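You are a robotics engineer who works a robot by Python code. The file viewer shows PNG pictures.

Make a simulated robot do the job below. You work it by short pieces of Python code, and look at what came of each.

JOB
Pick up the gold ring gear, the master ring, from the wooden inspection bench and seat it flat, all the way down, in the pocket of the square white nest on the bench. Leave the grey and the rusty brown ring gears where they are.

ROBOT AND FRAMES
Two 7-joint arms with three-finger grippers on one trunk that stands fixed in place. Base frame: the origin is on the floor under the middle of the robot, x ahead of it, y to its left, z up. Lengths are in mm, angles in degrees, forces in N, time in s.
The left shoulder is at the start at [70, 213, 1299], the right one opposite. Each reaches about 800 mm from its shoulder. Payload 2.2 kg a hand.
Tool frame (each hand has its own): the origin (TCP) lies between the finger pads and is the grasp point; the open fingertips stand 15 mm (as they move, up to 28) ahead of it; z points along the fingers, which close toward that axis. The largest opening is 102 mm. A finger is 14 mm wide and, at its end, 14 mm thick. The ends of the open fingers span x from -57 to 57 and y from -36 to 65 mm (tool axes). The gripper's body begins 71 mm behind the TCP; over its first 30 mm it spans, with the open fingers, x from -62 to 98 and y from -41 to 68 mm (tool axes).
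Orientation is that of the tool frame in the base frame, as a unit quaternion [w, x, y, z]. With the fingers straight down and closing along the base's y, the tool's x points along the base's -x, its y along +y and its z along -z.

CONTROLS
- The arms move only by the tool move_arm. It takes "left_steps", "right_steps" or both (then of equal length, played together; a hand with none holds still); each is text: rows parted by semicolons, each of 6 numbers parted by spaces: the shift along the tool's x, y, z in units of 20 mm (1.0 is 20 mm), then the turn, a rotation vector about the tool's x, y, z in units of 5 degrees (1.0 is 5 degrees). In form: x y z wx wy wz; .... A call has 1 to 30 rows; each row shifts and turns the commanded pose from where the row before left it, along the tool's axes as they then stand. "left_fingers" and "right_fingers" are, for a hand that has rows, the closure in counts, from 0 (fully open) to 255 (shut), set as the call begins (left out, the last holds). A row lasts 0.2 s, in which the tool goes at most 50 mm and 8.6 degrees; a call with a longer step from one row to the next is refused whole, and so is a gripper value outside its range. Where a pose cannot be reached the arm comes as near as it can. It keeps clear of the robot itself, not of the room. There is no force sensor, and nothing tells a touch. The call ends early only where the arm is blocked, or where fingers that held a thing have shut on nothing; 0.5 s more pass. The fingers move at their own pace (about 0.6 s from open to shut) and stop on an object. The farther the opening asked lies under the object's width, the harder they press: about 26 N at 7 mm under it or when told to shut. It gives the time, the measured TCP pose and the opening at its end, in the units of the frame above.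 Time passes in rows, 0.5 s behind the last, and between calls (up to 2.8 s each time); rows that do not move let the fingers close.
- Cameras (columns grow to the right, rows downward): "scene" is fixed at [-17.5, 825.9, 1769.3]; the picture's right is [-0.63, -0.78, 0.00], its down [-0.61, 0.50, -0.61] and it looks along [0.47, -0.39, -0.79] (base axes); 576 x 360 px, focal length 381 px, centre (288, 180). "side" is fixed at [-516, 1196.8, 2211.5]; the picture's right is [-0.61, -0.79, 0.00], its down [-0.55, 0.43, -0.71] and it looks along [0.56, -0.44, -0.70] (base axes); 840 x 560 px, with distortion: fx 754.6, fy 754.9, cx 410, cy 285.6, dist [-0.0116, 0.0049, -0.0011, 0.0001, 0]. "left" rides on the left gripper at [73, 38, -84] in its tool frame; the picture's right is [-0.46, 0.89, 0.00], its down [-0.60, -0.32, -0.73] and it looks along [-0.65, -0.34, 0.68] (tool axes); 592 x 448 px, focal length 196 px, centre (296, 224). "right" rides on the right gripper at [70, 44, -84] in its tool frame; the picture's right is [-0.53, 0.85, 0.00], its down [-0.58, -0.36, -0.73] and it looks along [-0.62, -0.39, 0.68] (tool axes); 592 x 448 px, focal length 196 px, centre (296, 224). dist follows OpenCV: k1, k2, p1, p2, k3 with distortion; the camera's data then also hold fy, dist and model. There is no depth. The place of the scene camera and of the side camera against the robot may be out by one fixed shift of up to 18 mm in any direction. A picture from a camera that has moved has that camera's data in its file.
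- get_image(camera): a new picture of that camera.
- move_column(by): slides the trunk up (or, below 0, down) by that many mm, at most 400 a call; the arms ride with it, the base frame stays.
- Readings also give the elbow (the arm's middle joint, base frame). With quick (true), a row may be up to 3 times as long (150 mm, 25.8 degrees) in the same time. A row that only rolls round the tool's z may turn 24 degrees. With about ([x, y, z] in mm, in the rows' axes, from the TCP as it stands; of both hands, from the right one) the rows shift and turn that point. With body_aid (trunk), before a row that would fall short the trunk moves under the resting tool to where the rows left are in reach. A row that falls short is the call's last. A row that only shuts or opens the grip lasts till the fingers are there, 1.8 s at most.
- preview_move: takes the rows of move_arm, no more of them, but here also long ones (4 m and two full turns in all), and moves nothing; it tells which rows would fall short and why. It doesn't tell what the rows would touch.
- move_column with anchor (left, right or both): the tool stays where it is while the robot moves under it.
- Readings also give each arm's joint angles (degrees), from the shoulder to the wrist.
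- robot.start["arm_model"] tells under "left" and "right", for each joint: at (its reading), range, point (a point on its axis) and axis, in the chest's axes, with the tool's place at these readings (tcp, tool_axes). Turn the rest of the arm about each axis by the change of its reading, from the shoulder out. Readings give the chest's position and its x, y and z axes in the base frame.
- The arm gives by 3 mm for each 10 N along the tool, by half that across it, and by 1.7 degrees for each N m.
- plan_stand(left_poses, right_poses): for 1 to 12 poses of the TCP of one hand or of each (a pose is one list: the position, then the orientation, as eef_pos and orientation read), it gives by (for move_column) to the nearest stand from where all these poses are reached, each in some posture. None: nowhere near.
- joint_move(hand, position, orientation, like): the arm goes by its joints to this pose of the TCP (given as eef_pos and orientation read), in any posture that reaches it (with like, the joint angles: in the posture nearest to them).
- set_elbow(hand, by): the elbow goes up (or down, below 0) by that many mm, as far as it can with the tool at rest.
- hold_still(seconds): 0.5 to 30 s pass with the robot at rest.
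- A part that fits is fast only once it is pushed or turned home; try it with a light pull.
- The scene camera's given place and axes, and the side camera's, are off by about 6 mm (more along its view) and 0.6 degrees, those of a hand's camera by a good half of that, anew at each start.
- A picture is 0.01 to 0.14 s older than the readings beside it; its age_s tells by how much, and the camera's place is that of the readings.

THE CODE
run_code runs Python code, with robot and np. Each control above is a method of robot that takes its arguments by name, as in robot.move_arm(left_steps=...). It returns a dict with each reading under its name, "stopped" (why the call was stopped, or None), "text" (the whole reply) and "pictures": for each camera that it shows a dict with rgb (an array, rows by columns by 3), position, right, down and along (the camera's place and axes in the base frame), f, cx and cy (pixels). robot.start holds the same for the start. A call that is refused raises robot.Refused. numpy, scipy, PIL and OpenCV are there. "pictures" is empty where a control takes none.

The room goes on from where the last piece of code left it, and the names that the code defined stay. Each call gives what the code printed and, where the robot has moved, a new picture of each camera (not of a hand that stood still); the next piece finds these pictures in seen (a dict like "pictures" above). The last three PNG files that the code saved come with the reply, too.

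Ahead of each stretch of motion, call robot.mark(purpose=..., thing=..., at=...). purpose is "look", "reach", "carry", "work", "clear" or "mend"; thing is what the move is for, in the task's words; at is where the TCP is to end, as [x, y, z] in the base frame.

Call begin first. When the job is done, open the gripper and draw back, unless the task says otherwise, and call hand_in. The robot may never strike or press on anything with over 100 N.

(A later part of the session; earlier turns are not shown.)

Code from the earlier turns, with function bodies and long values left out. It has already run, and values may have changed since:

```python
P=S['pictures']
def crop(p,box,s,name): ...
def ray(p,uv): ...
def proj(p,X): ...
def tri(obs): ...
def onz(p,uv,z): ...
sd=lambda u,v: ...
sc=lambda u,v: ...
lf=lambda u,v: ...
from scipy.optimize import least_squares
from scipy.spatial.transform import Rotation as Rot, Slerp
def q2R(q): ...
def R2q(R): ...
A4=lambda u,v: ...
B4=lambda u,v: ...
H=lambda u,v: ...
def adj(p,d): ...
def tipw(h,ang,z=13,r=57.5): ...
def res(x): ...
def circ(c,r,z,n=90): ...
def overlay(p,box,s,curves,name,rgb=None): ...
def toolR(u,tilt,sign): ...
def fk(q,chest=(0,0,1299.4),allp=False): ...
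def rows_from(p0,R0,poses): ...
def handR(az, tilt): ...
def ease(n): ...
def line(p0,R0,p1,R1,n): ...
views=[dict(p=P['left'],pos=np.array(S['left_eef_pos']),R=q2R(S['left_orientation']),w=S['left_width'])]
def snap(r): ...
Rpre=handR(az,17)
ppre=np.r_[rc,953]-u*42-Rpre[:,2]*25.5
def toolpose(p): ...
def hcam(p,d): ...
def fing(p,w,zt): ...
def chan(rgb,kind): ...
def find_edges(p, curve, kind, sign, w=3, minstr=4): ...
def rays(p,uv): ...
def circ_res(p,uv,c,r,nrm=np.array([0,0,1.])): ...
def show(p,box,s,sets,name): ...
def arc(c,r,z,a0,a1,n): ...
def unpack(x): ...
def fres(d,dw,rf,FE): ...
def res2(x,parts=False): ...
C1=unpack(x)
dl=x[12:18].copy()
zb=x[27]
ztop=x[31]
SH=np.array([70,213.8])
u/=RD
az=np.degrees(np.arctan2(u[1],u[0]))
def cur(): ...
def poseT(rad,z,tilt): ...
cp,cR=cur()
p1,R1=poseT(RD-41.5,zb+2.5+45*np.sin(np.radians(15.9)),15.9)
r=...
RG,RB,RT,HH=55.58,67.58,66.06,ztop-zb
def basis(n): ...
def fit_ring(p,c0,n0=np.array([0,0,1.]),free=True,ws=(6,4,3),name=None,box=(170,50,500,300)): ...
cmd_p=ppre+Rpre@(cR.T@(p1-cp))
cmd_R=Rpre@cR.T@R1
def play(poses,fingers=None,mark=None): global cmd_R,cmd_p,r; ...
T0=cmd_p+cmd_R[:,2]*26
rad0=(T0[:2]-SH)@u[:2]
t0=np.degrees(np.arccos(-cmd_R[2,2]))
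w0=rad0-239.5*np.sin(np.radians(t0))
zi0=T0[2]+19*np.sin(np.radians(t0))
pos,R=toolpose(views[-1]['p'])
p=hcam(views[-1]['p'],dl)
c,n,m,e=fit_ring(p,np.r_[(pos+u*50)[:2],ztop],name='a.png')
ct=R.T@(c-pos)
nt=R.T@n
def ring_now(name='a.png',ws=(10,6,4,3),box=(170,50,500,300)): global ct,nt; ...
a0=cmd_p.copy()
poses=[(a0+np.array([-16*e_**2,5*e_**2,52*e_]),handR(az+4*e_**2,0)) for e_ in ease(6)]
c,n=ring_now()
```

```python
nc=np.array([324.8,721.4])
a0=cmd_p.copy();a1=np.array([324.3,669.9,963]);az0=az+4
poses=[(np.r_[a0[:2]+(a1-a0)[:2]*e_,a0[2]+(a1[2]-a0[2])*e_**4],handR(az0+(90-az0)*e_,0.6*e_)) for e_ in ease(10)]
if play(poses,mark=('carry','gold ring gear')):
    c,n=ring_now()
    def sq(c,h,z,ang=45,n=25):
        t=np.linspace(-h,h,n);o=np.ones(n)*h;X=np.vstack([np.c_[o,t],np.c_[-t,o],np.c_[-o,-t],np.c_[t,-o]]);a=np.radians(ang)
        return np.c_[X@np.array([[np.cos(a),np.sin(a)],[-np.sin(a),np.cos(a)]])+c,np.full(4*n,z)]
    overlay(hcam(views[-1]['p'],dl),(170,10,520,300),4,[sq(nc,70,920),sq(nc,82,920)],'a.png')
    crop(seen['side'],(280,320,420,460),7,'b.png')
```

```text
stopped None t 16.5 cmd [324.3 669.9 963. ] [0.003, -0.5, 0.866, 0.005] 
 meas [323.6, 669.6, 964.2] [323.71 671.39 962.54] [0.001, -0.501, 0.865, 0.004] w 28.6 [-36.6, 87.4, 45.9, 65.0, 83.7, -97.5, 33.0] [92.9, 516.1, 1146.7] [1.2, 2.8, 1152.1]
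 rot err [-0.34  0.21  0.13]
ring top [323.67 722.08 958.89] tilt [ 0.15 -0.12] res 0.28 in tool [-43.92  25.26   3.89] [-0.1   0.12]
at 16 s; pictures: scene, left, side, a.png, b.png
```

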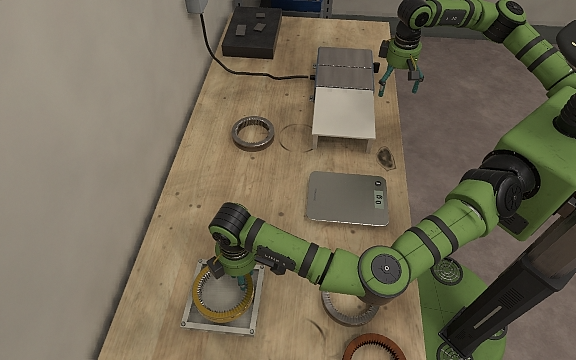

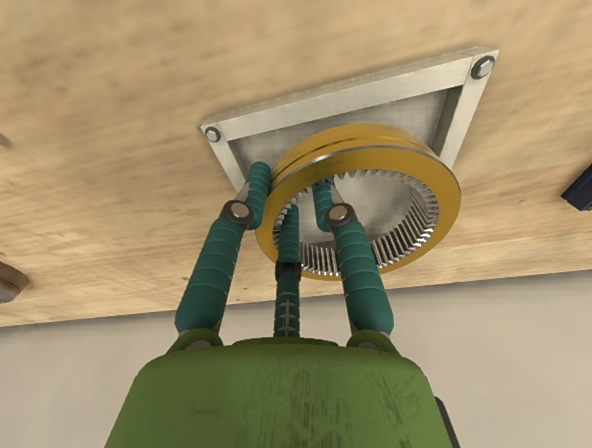

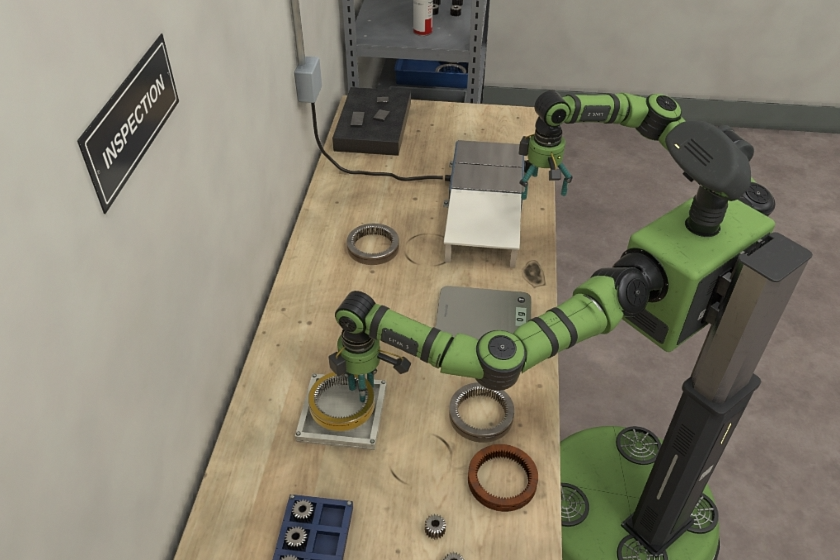

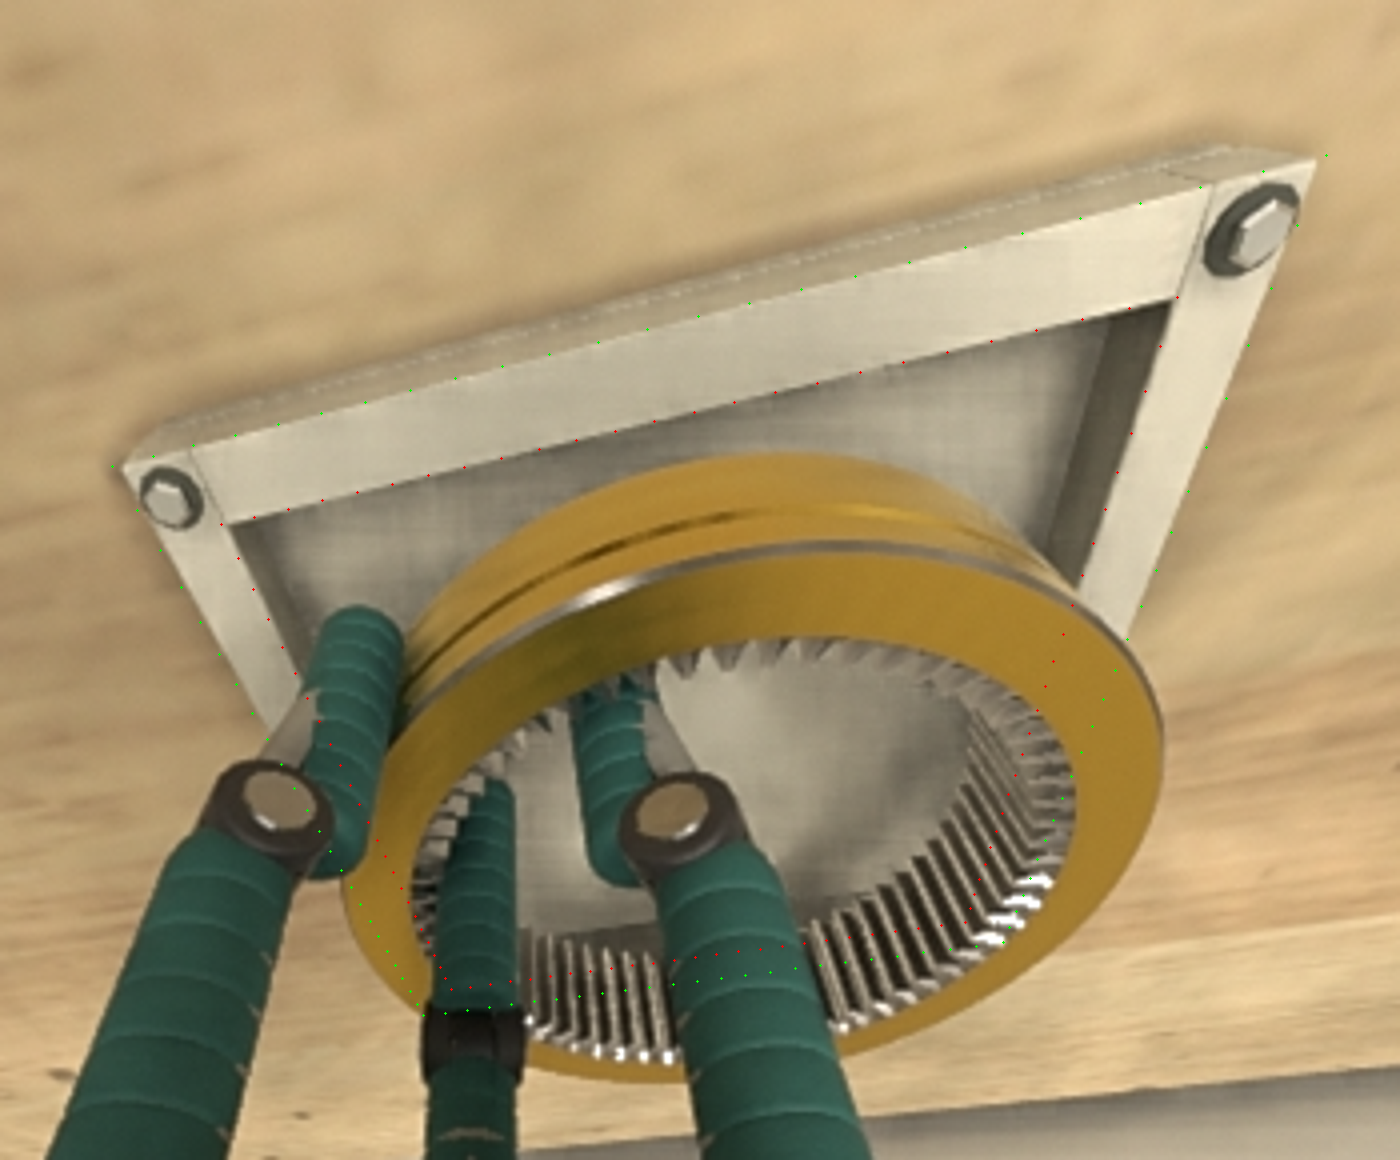

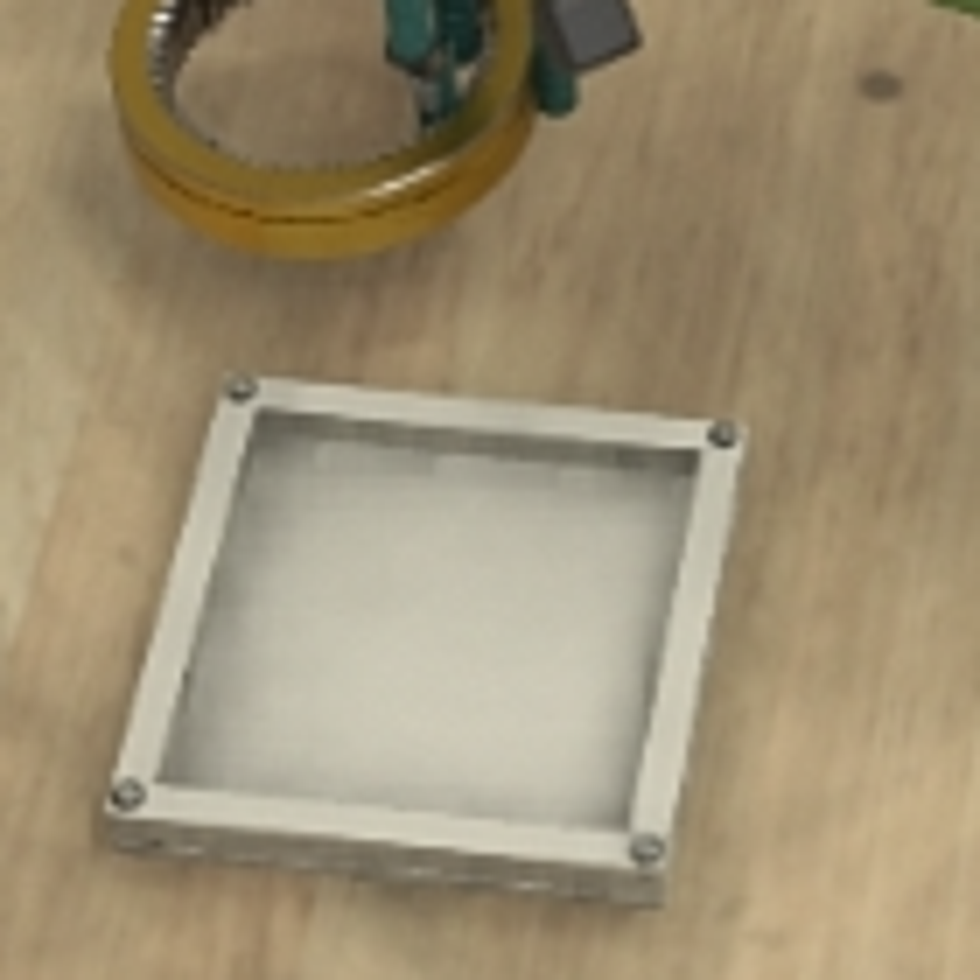

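```python
hov={k:seen[k] for k in('side','scene')}
def nside(c,h,z,k,ang,t0,t1,n=20):
    a=np.radians(ang+90*k);nn=np.array([np.cos(a),np.sin(a),0]);tt=np.array([-nn[1],nn[0],0]);return np.r_[c,z]+h*nn+np.outer(np.linspace(t0,t1,n),tt)
NV={'side':C1['side'],'scene':C1['scene'],'L6':hcam(views[6]['p'],dl),'L7':hcam(views[7]['p'],dl),'L0':C1['L0']}
NE=[]
for k in('side','scene'):
    for sdx in range(4):
        NE.append((k,'i',sdx,find_edges(NV[k],nside(nc,69.7,920,sdx,45.2,-60,60),'lum',0,1.5)))
        if sdx!=1: NE.append((k,'o',sdx,find_edges(NV[k],nside(nc,81.7,920,sdx,45.2,-60,60),'blue',0,1.5)))
for k,sdx,t0,t1 in(('L7',2,-62,62),('L7',1,5,64),('L7',3,-64,-20),('L6',3,30,64),('L6',0,-64,-30),('L0',3,0,62),('L0',0,-62,-20)):
    NE.append((k,'i',sdx,find_edges(NV[k],nside(nc,69.5,920,sdx,45.2,t0,t1),'lum',0,3.5)))
    NE.append((k,'o',sdx,find_edges(NV[k],nside(nc,81.5,920,sdx,45.2,t0,t1),'blue',0,3.5)))
NE.append(('L7','f',1,find_edges(NV['L7'],nside(nc,69.5,904,1,45.2,10,60),'lum',0,4,2)))
NE.append(('L7','f',3,find_edges(NV['L7'],nside(nc,69.5,904,3,45.2,-60,-30),'lum',0,3,1.5)))
NE.append(('L7','f',0,find_edges(NV['L7'],nside(nc,69.5,904,0,45.2,-45,-15,8),'lum',0,2,1.5)))
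NE.append(('L6','f',0,find_edges(NV['L6'],nside(nc,69.5,904,0,45.2,-55,-25),'lum',0,4,1.5)))
def lres(p,uv,L):
    a,b=proj(p,L[[0,-1]]);t=(b-a)/np.linalg.norm(b-a);return (uv-a)[:,0]*t[1]-(uv-a)[:,1]*t[0]
ks=['side','scene','L6','L0']
def nres(y):
    cx,cy,ang,hi,ho,zr,zf=y[:7];r=[y[7:19]/1.,y[19:22]/.12]
    Cc={k:adj(NV[k],np.r_[y[7+3*i:10+3*i],0,0,0]) for i,k in enumerate(ks)};Cc['L7']=adj(NV['L7'],np.r_[0,0,0,y[19:22]])
    for k,ty,sdx,uv in NE:
        if len(uv): r.append(lres(Cc[k],uv,nside((cx,cy),ho if ty=='o' else hi,zf if ty=='f' else zr,sdx,ang,-60,60) if k!='L6' else nside((cx,cy),ho if ty=='o' else hi,zf if ty=='f' else zr,sdx,ang,*((30,60) if sdx==3 else(-60,-30))))/.7)
    nres.C=Cc;return np.concatenate(r)
s3=least_squares(nres,np.r_[nc,45,70,82,920,904,np.zeros(15)],loss='soft_l1');y=s3.x;nres(y)
print(y[:7],np.sqrt(np.diag(np.linalg.inv(s3.jac.T@s3.jac)))[:7],y[7:],np.sqrt((s3.fun**2).mean()))
c7,n7,m,e=fit_ring(nres.C['L7'],c,n);print('ring hand',c7,np.degrees(n7[:2]))
for k in('side','scene'):
    p=dict(nres.C[k],rgb=hov[k]['rgb']);uv=find_edges(p,arc(c7,RG,c7[2],-10,230,50),'gold',-1,1.5)
    q=least_squares(lambda v:circ_res(p,uv,np.r_[v[:2],c7[2]],v[2]),np.r_[c7[:2],RG],loss='cauchy',f_scale=.4);print(k,q.x,len(uv))
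show(views[7]['p'],(170,10,520,300),4,[uv for k,_,_,uv in NE if k=='L7'],'a.png')
crop(hov['side'],(280,320,420,460),7,'b.png')
```

```text
[324.86 722.25  45.08  70.33  82.17 918.63 904.9 ] [0.29 0.3  0.09 0.12 0.14 0.28 0.35] [-0.01  0.98 -0.35  0.18  0.7  -0.15  0.13 -0.03 -1.06 -0.03 -0.19  0.05
 -0.01  0.    0.01] 0.772643203002837
ring hand [323.65 722.06 958.87] [ 0.16 -0.09]
side [324.87 720.7   55.88] 48
scene [324.54 720.95  54.79] 44
at 16 s; pictures: a.png, b.png
```

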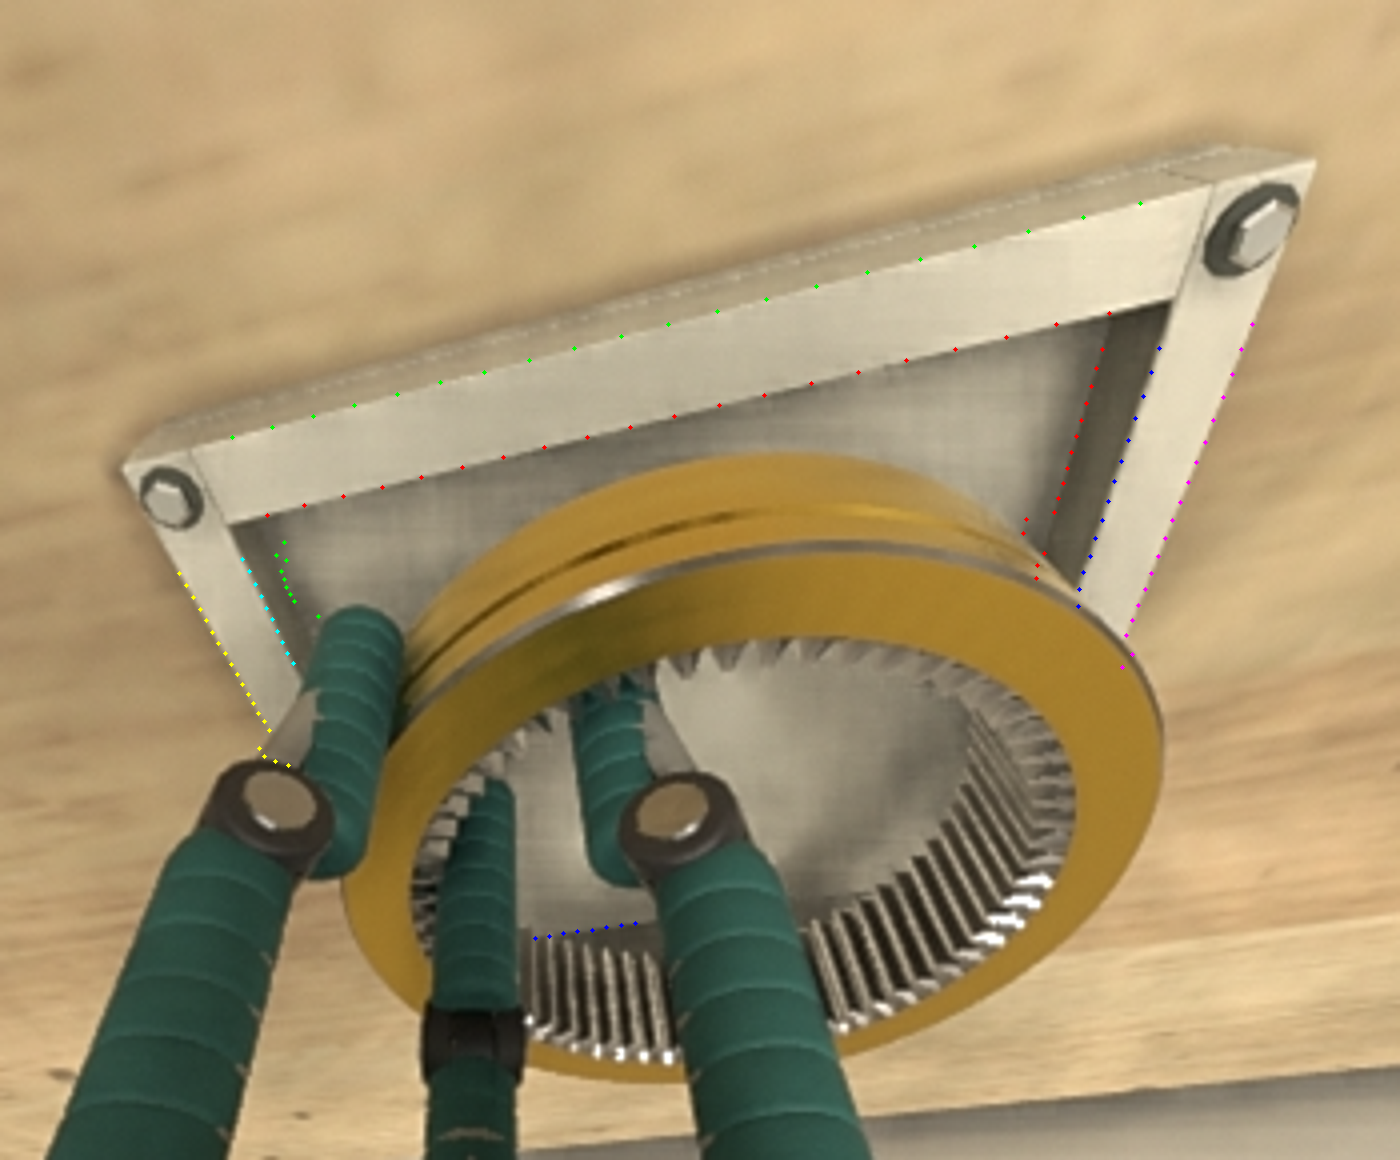

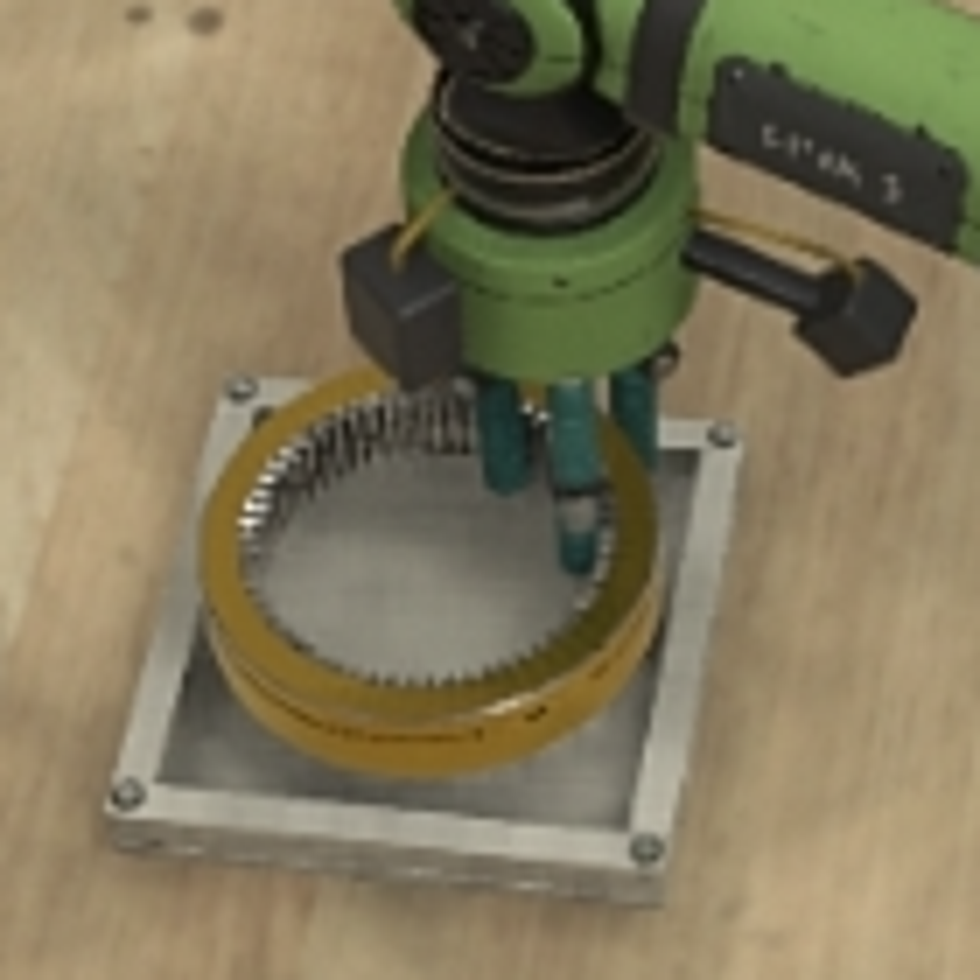

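```python
NEST=y[:7].copy()
a0=cmd_p.copy()
poses=[(a0+np.array([.8*min(1,e_*4),.6*min(1,e_*4),-28.3*e_]),handR(90,0.6-0.4*e_**4)) for e_ in ease(8)]
play(poses,mark=('carry','gold ring gear'))
c,n=ring_now()
def nest_now(p,segs):
    cx,cy,ang,hi,ho,zr,zf=NEST;v=np.array([cx,cy,zr])
    for w in(5,3):
        ee=[]
        for sdx,t0,t1 in segs:
            ee+=[(hi,sdx,find_edges(p,nside(v[:2],hi,v[2],sdx,ang,t0,t1),'lum',0,w)),(ho,sdx,find_edges(p,nside(v[:2],ho,v[2],sdx,ang,t0,t1),'blue',0,w))]
        q=least_squares(lambda v:np.concatenate([lres(p,uv,nside(v[:2],h,v[2],sdx,ang,-60,60)) for h,sdx,uv in ee if len(uv)]),v,loss='cauchy',f_scale=.7);v=q.x
    return v,ee
p=hcam(views[-1]['p'],dl);v,ee=nest_now(p,((2,-62,-40),(2,40,62),(1,40,64),(3,-64,-50)))
print('nest',v,'ring-nest',c-v,'expected top above rim when seated',HH-(NEST[5]-NEST[6]))
show(p,(150,20,550,300),4,[e[2] for e in ee],'a.png')
crop(robot.get_image(camera='side')['pictures']['side'],(280,320,420,460),7,'b.png')
```

```text
stopped None t 18.5 cmd [325.1 670.5 934.7] [0.001, -0.5, 0.866, 0.002] 
 meas [326.1, 668.3, 937.3] [324.82 670.67 937.67] [0.002, -0.502, 0.865, 0.002] w 28.6 [-37.9, 87.0, 42.1, 65.3, 85.8, -92.5, 33.4] [90.3, 513.9, 1141.1] [1.0, 2.1, 1152.2]
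 rot err [ 0.08 -0.04  0.1 ]
ring top [324.94 721.6  933.79] tilt [-0.17 -0.24] res 0.3 in tool [-44.2   25.27   4.12] [0.03 0.13]
nest [324.71 722.82 919.59] ring-nest [ 0.23 -1.22 14.2 ] expected top above rim when seated 13.429507624181838
at 18 s; pictures: scene, left, side, a.png, b.png
```

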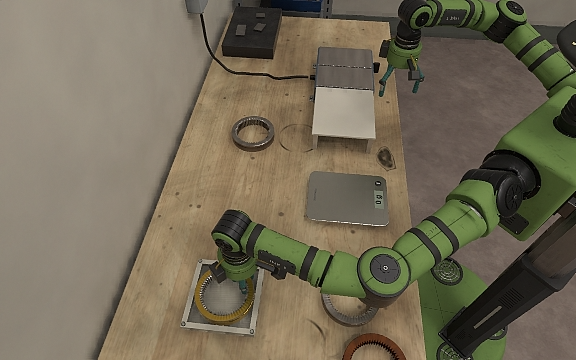

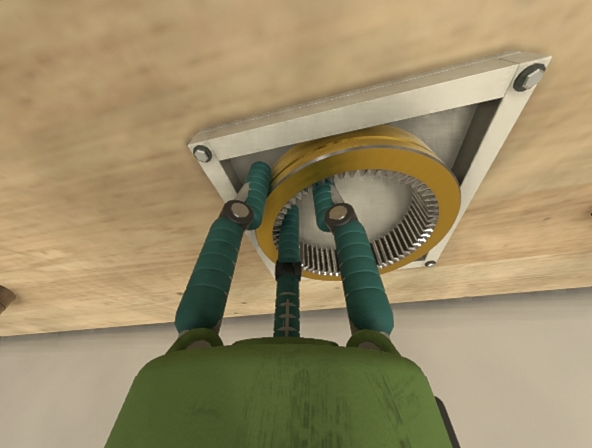

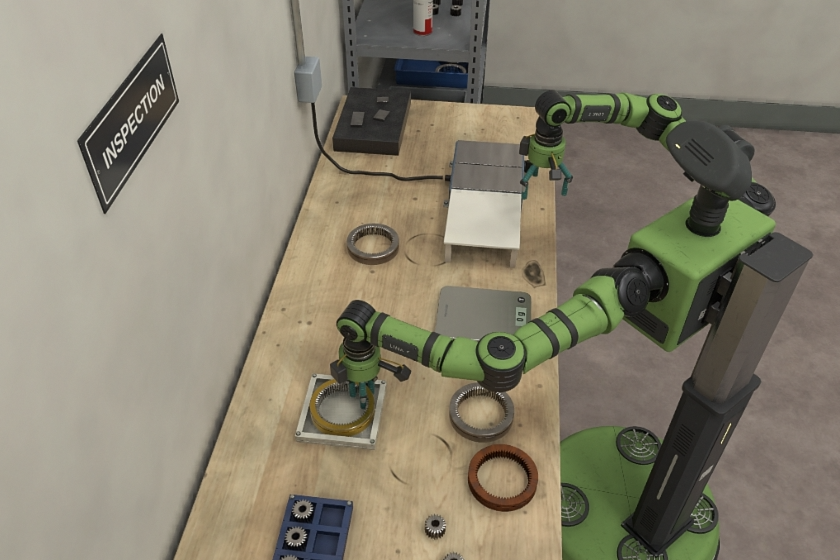

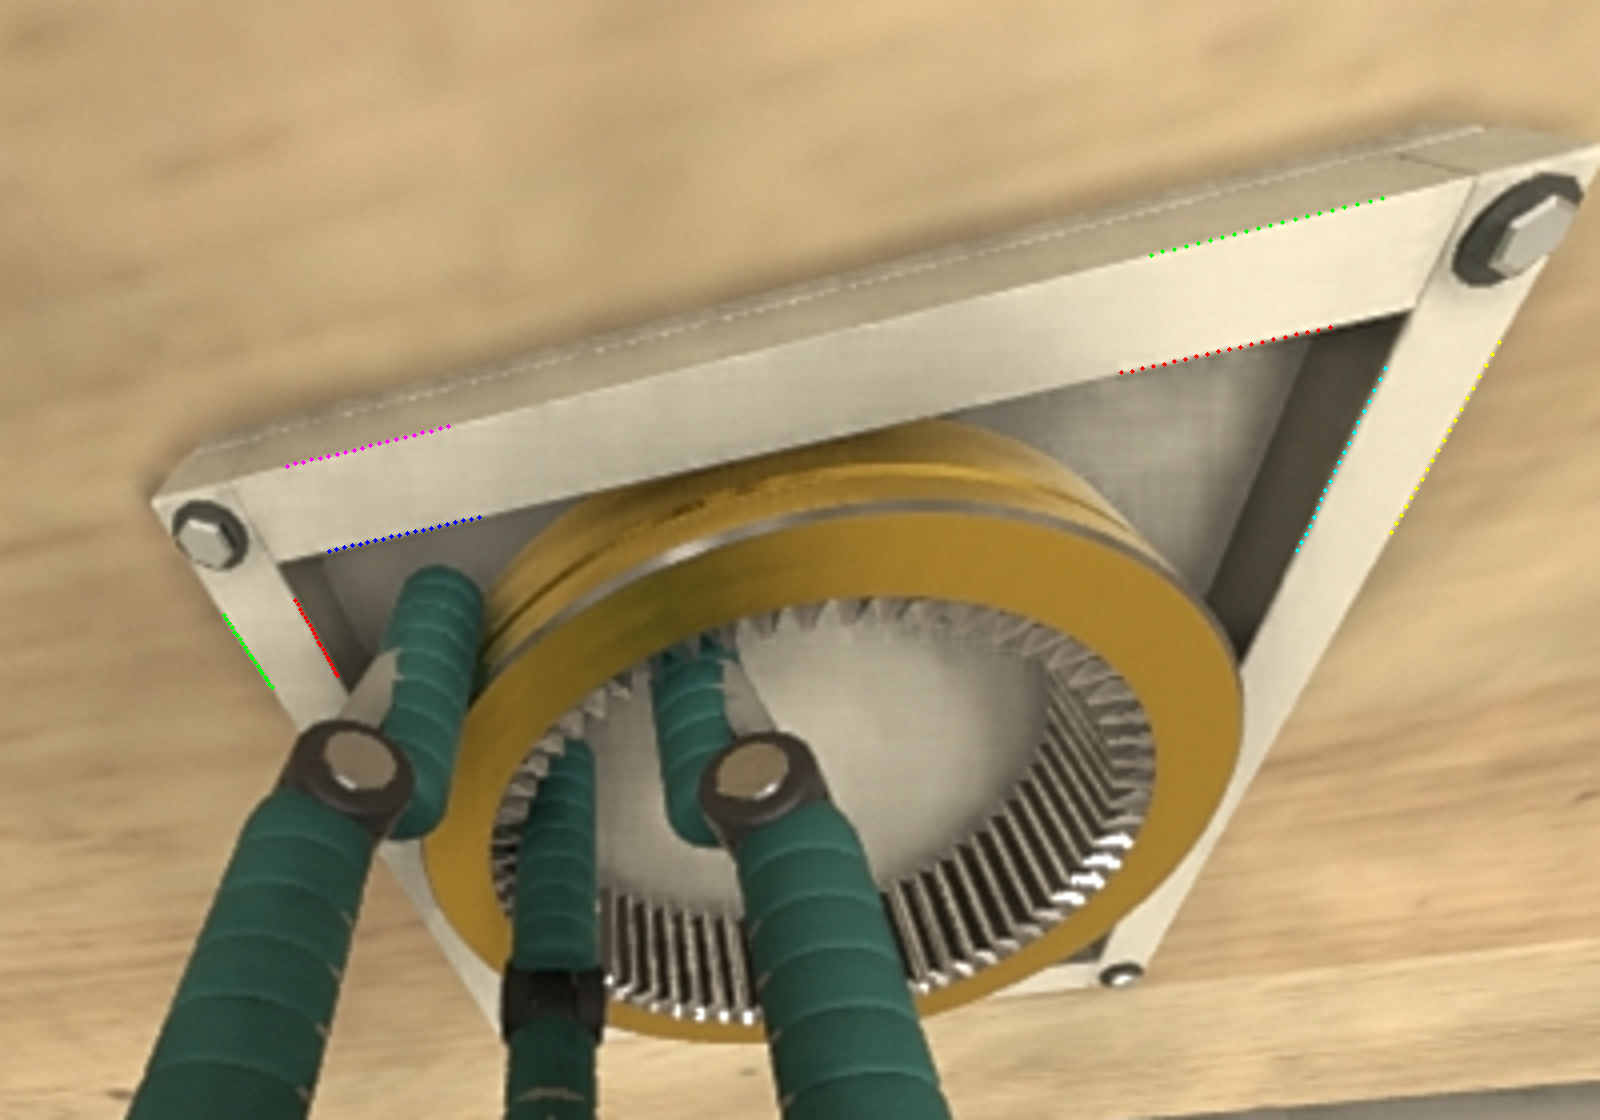

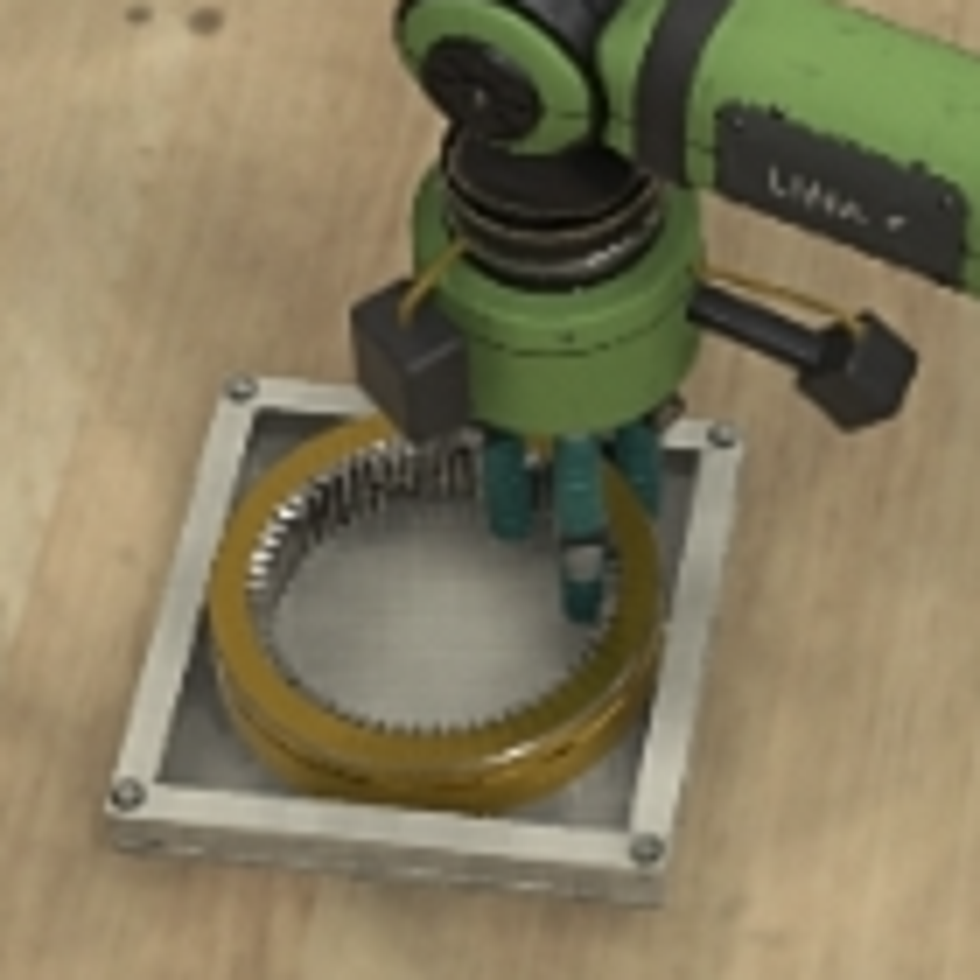

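```python
cx,cy,ang,hi,ho,zr,zf=NEST
for sdx,t0,t1 in((1,20,58),(3,-60,-45)):
    uv=find_edges(p,nside(v[:2],hi,v[2]-13.7,sdx,ang,t0,t1),'lum',0,3,1.5)
    q=least_squares(lambda z:lres(p,uv,nside(v[:2],hi,z[0],sdx,ang,-60,60)),[905.],loss='cauchy');print(sdx,len(uv),'floor',q.x,'depth',v[2]-q.x[0],'ring bottom',c[2]-HH)
c_,n_,m,e=fit_ring(p,c,n,ws=(3,))
def f(y):
    nn=np.r_[y[3:5],1];nn/=np.linalg.norm(nn);return np.r_[circ_res(p,e['gi'],y[:3],RG,nn),circ_res(p,e['top'],y[:3],RT,nn)]
q=least_squares(f,np.r_[c,0,0],loss='cauchy',f_scale=.7);print(q.x[:3],np.degrees(q.x[3:]))
```

```text
1 19 floor [906.53] depth 13.064492514759763 ring bottom 906.6347170669083
3 19 floor [906.67] depth 12.918646731438457 ring bottom 906.6347170669083
[325.08 721.87 933.52] [-0.26 -0.4 ]
at 18 s; pictures: none, as the robot has not moved
```

```python
ring_seat=c.copy();a0=cmd_p.copy();Ru=handR(90,0)
poses=[(a0+[0,0,.8],handR(90,.1)),(a0+[0,2,2],Ru),(a0+[0,3.5,3.5],Ru)]+[(a0+[0,3.5,z],Ru) for z in(10,22,37,48,52)]
play(poses,fingers=143,mark=('clear','gold ring gear'))
p=hcam(views[-1]['p'],dl);c,n,m,e=fit_ring(p,ring_seat,name='a.png');v,ee=nest_now(p,((2,-62,-40),(2,40,62),(1,40,64),(3,-64,-50)))
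print(c,np.degrees(n[:2]),m,v,c-v)
```

```text
stopped None t 21.3 cmd [325.1 674.  986.7] [0.0, -0.5, 0.866, 0.0] 
 meas [325.3, 673.4, 985.5] [323.57 674.93 986.49] [0.002, -0.501, 0.865, 0.001] w 42.9 [-33.5, 89.7, 44.8, 61.7, 84.3, -99.6, 31.1] [97.4, 515.3, 1156.9] [0.2, 0.5, 1152.0]
 rot err [ 0.2  -0.1   0.15]
[324.53 720.5  933.44] [ 0.38 -1.15] 0.34697021819172963 [324.05 722.53 919.17] [ 0.48 -2.02 14.28]
at 21 s; pictures: scene, left, side, a.png
```

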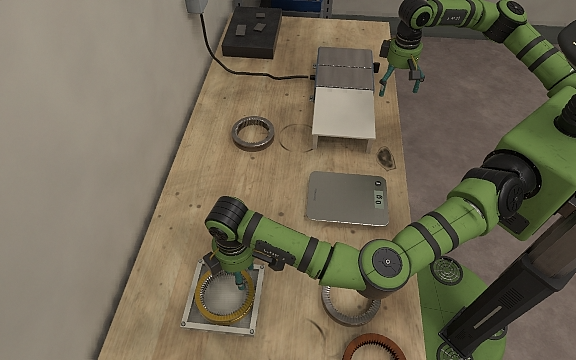

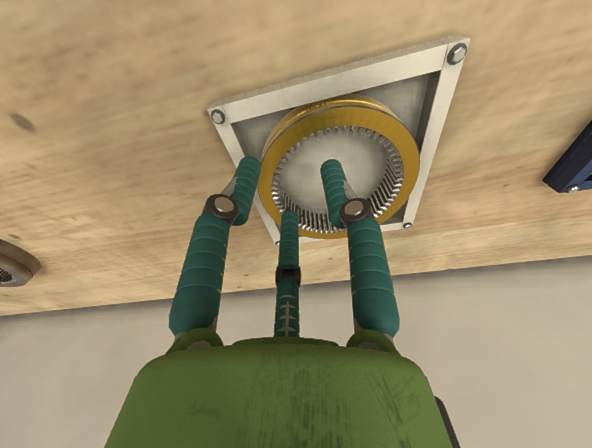

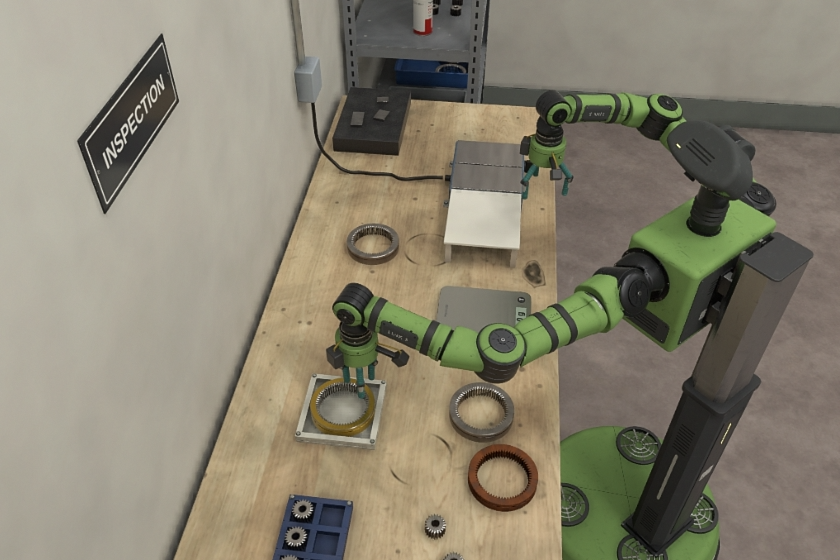

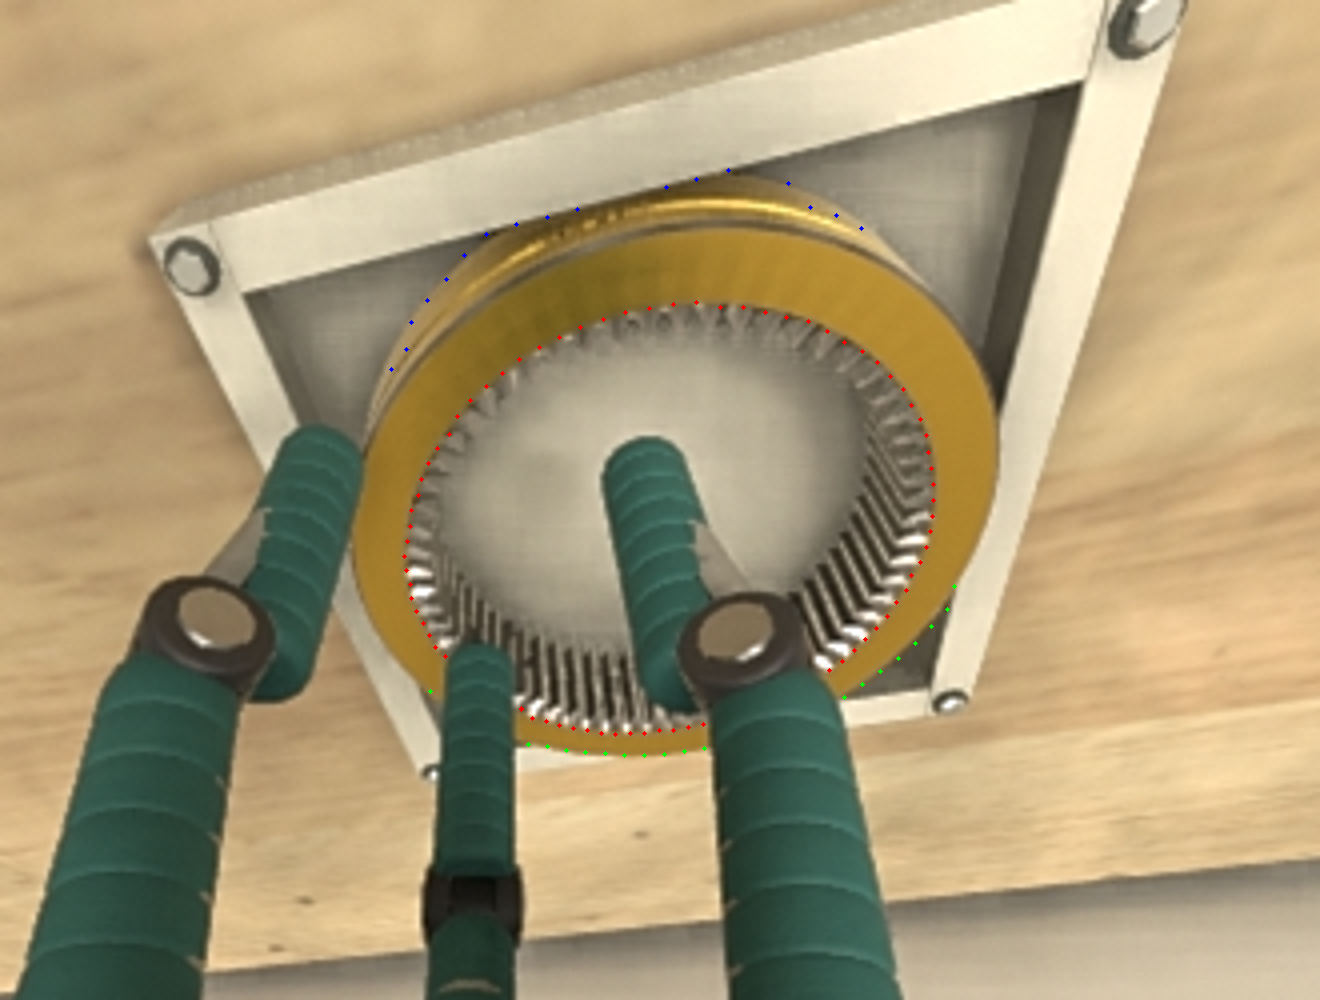

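```python
play(line(cmd_p,cmd_R,cmd_p+[0,-70,80],cmd_R,6),fingers=0,mark=('clear','gold ring gear'))
for vi in(-2,-1):
    p=hcam(views[vi]['p'],dl);c,n,m,e=fit_ring(p,ring_seat,ws=(4,3,2))
    q=least_squares(f,np.r_[c,0,0],loss='cauchy',f_scale=.7);print(q.x[:3],np.degrees(q.x[3:]))
fin=robot.get_image(camera='side')['pictures']['side']
overlay(dict(nres.C['side'],rgb=fin['rgb']),(285,360,400,460),9,[circ(ring_seat[:2],RG,NEST[5]+14.2)],'a.png')
crop(dict(rgb=np.hstack([P['side']['rgb'][190:560,240:570],fin['rgb'][190:560,240:570]])),(0,0,660,370),2,'b.png')
crop(views[-1]['p'],(240,0,540,220),4,'c.png')
```

```text
stopped None t 24.7 cmd [ 325.1  604.  1066.7] [0.0, -0.5, 0.866, 0.0] 
 meas [323.7, 604.5, 1066.0] [ 322.34  604.98 1065.95] [0.001, -0.501, 0.865, 0.0] w 100.0 [20.1, 108.9, -18.9, 79.5, 107.0, -95.2, 44.1] [65.2, 502.9, 1247.2] [-0.4, 0.3, 1152.3]
 rot err [ 0.07 -0.15  0.02]
[324.49 720.55 933.47] [ 0.38 -1.07]
[324.9  719.01 935.42] [0.36 0.41]
at 25 s; pictures: scene, left, side, a.png, b.png, c.png
```

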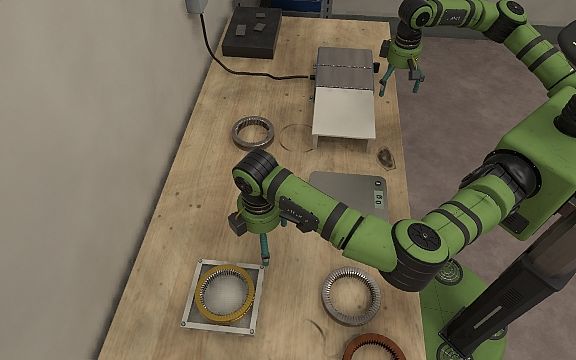

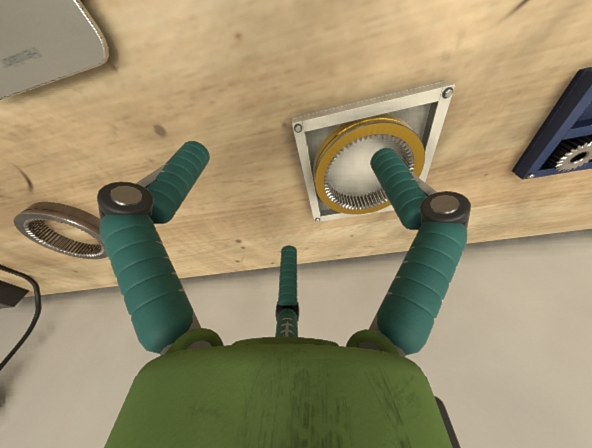

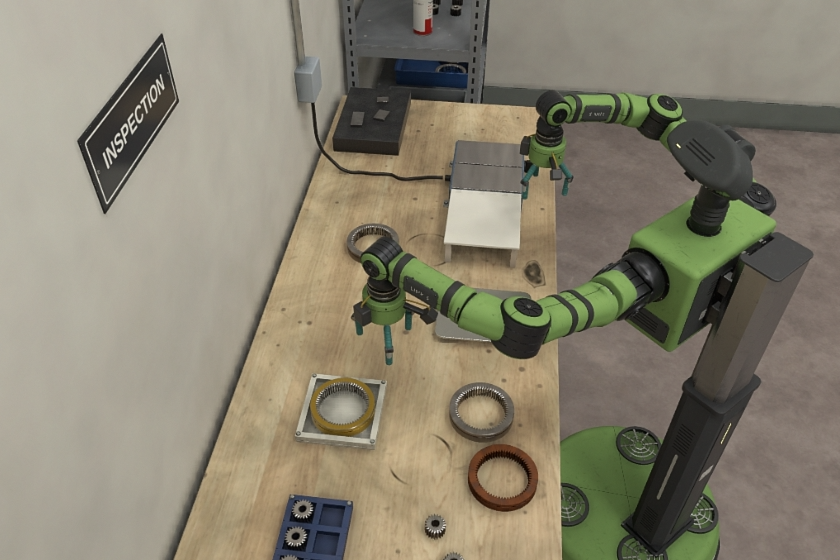

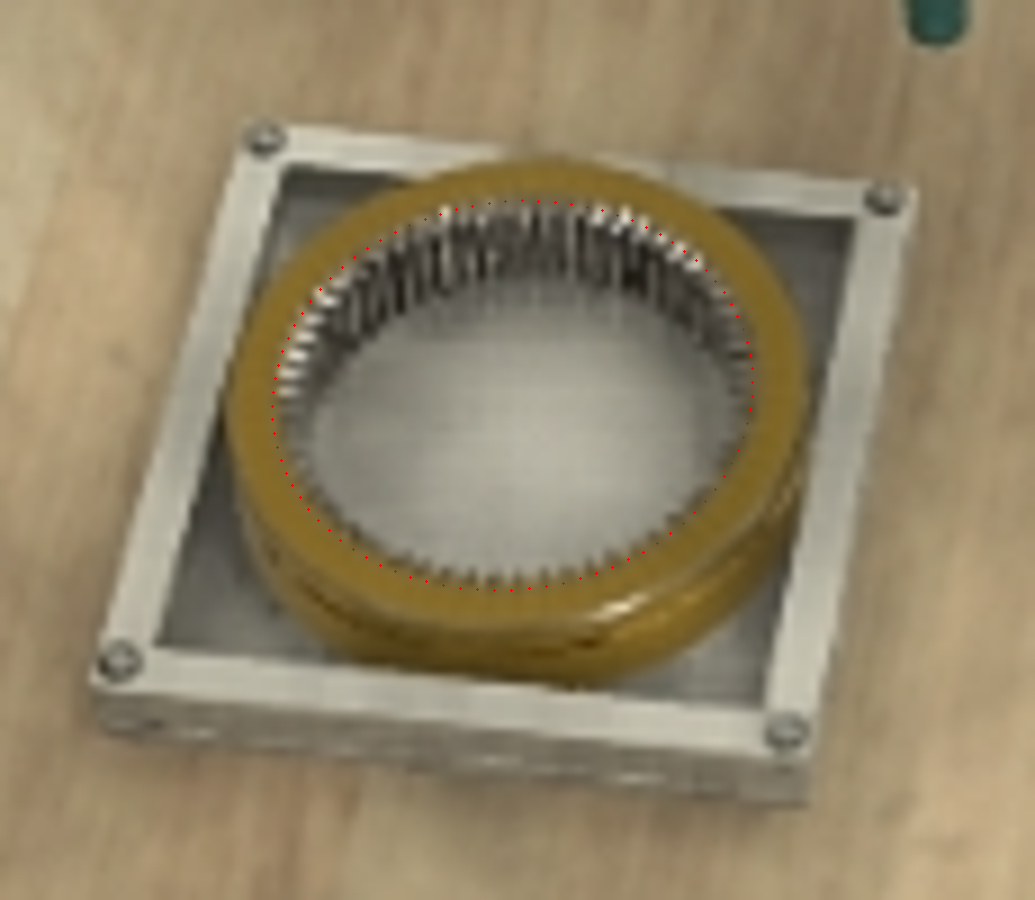

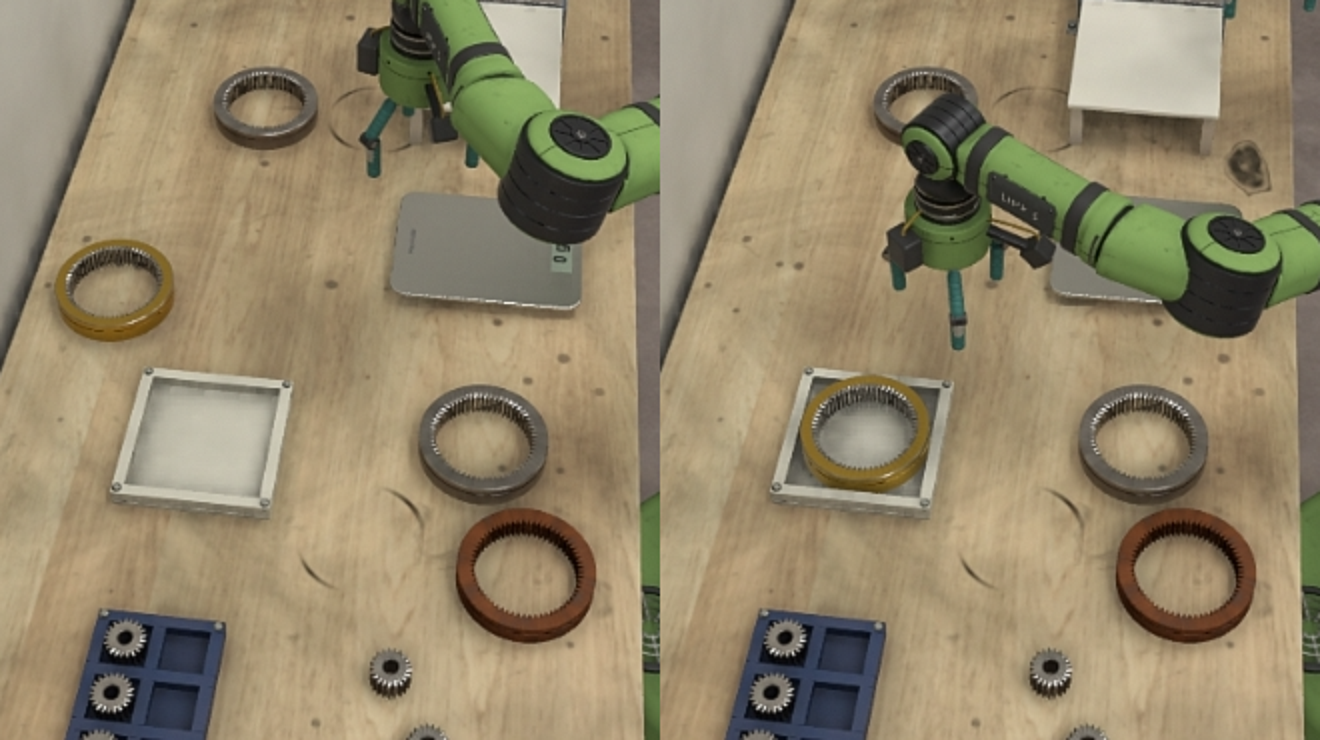

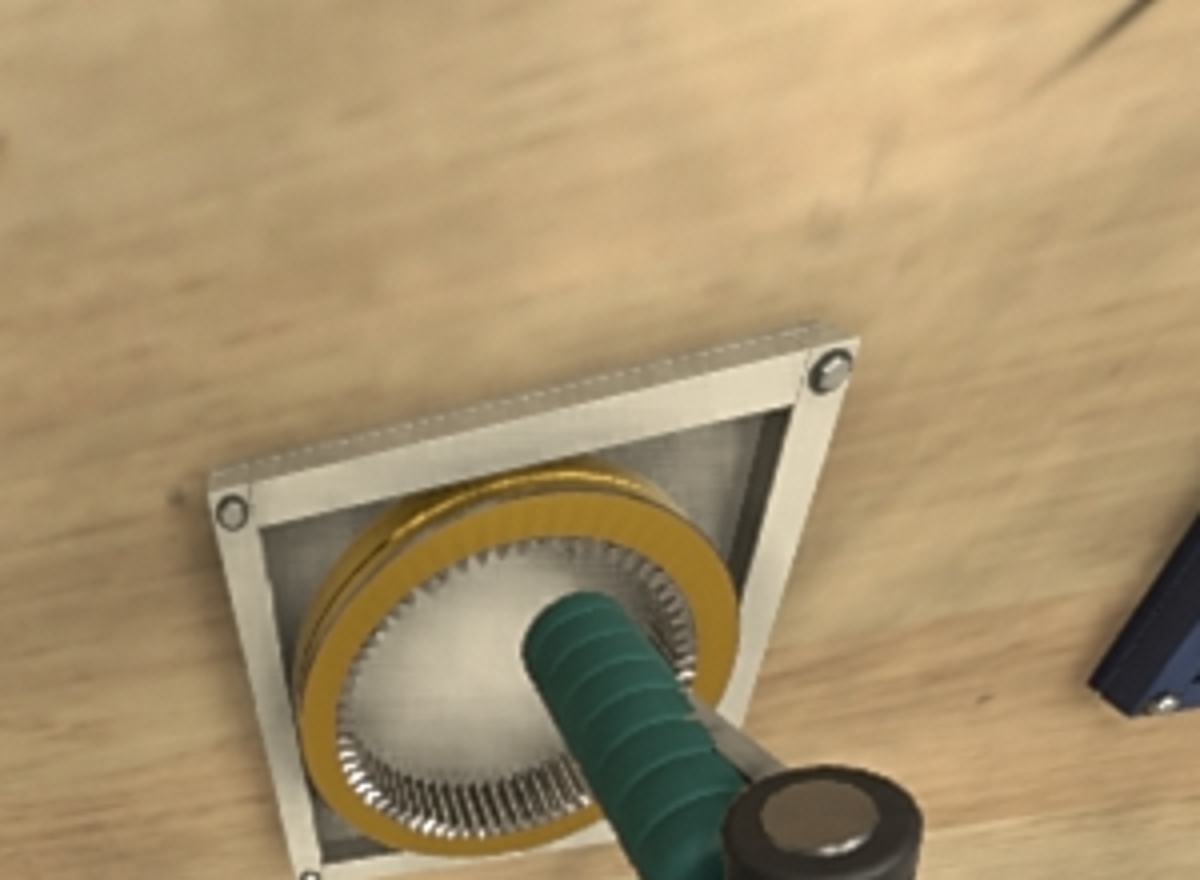

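Request:
hand_in()

```text
Handed in.
```

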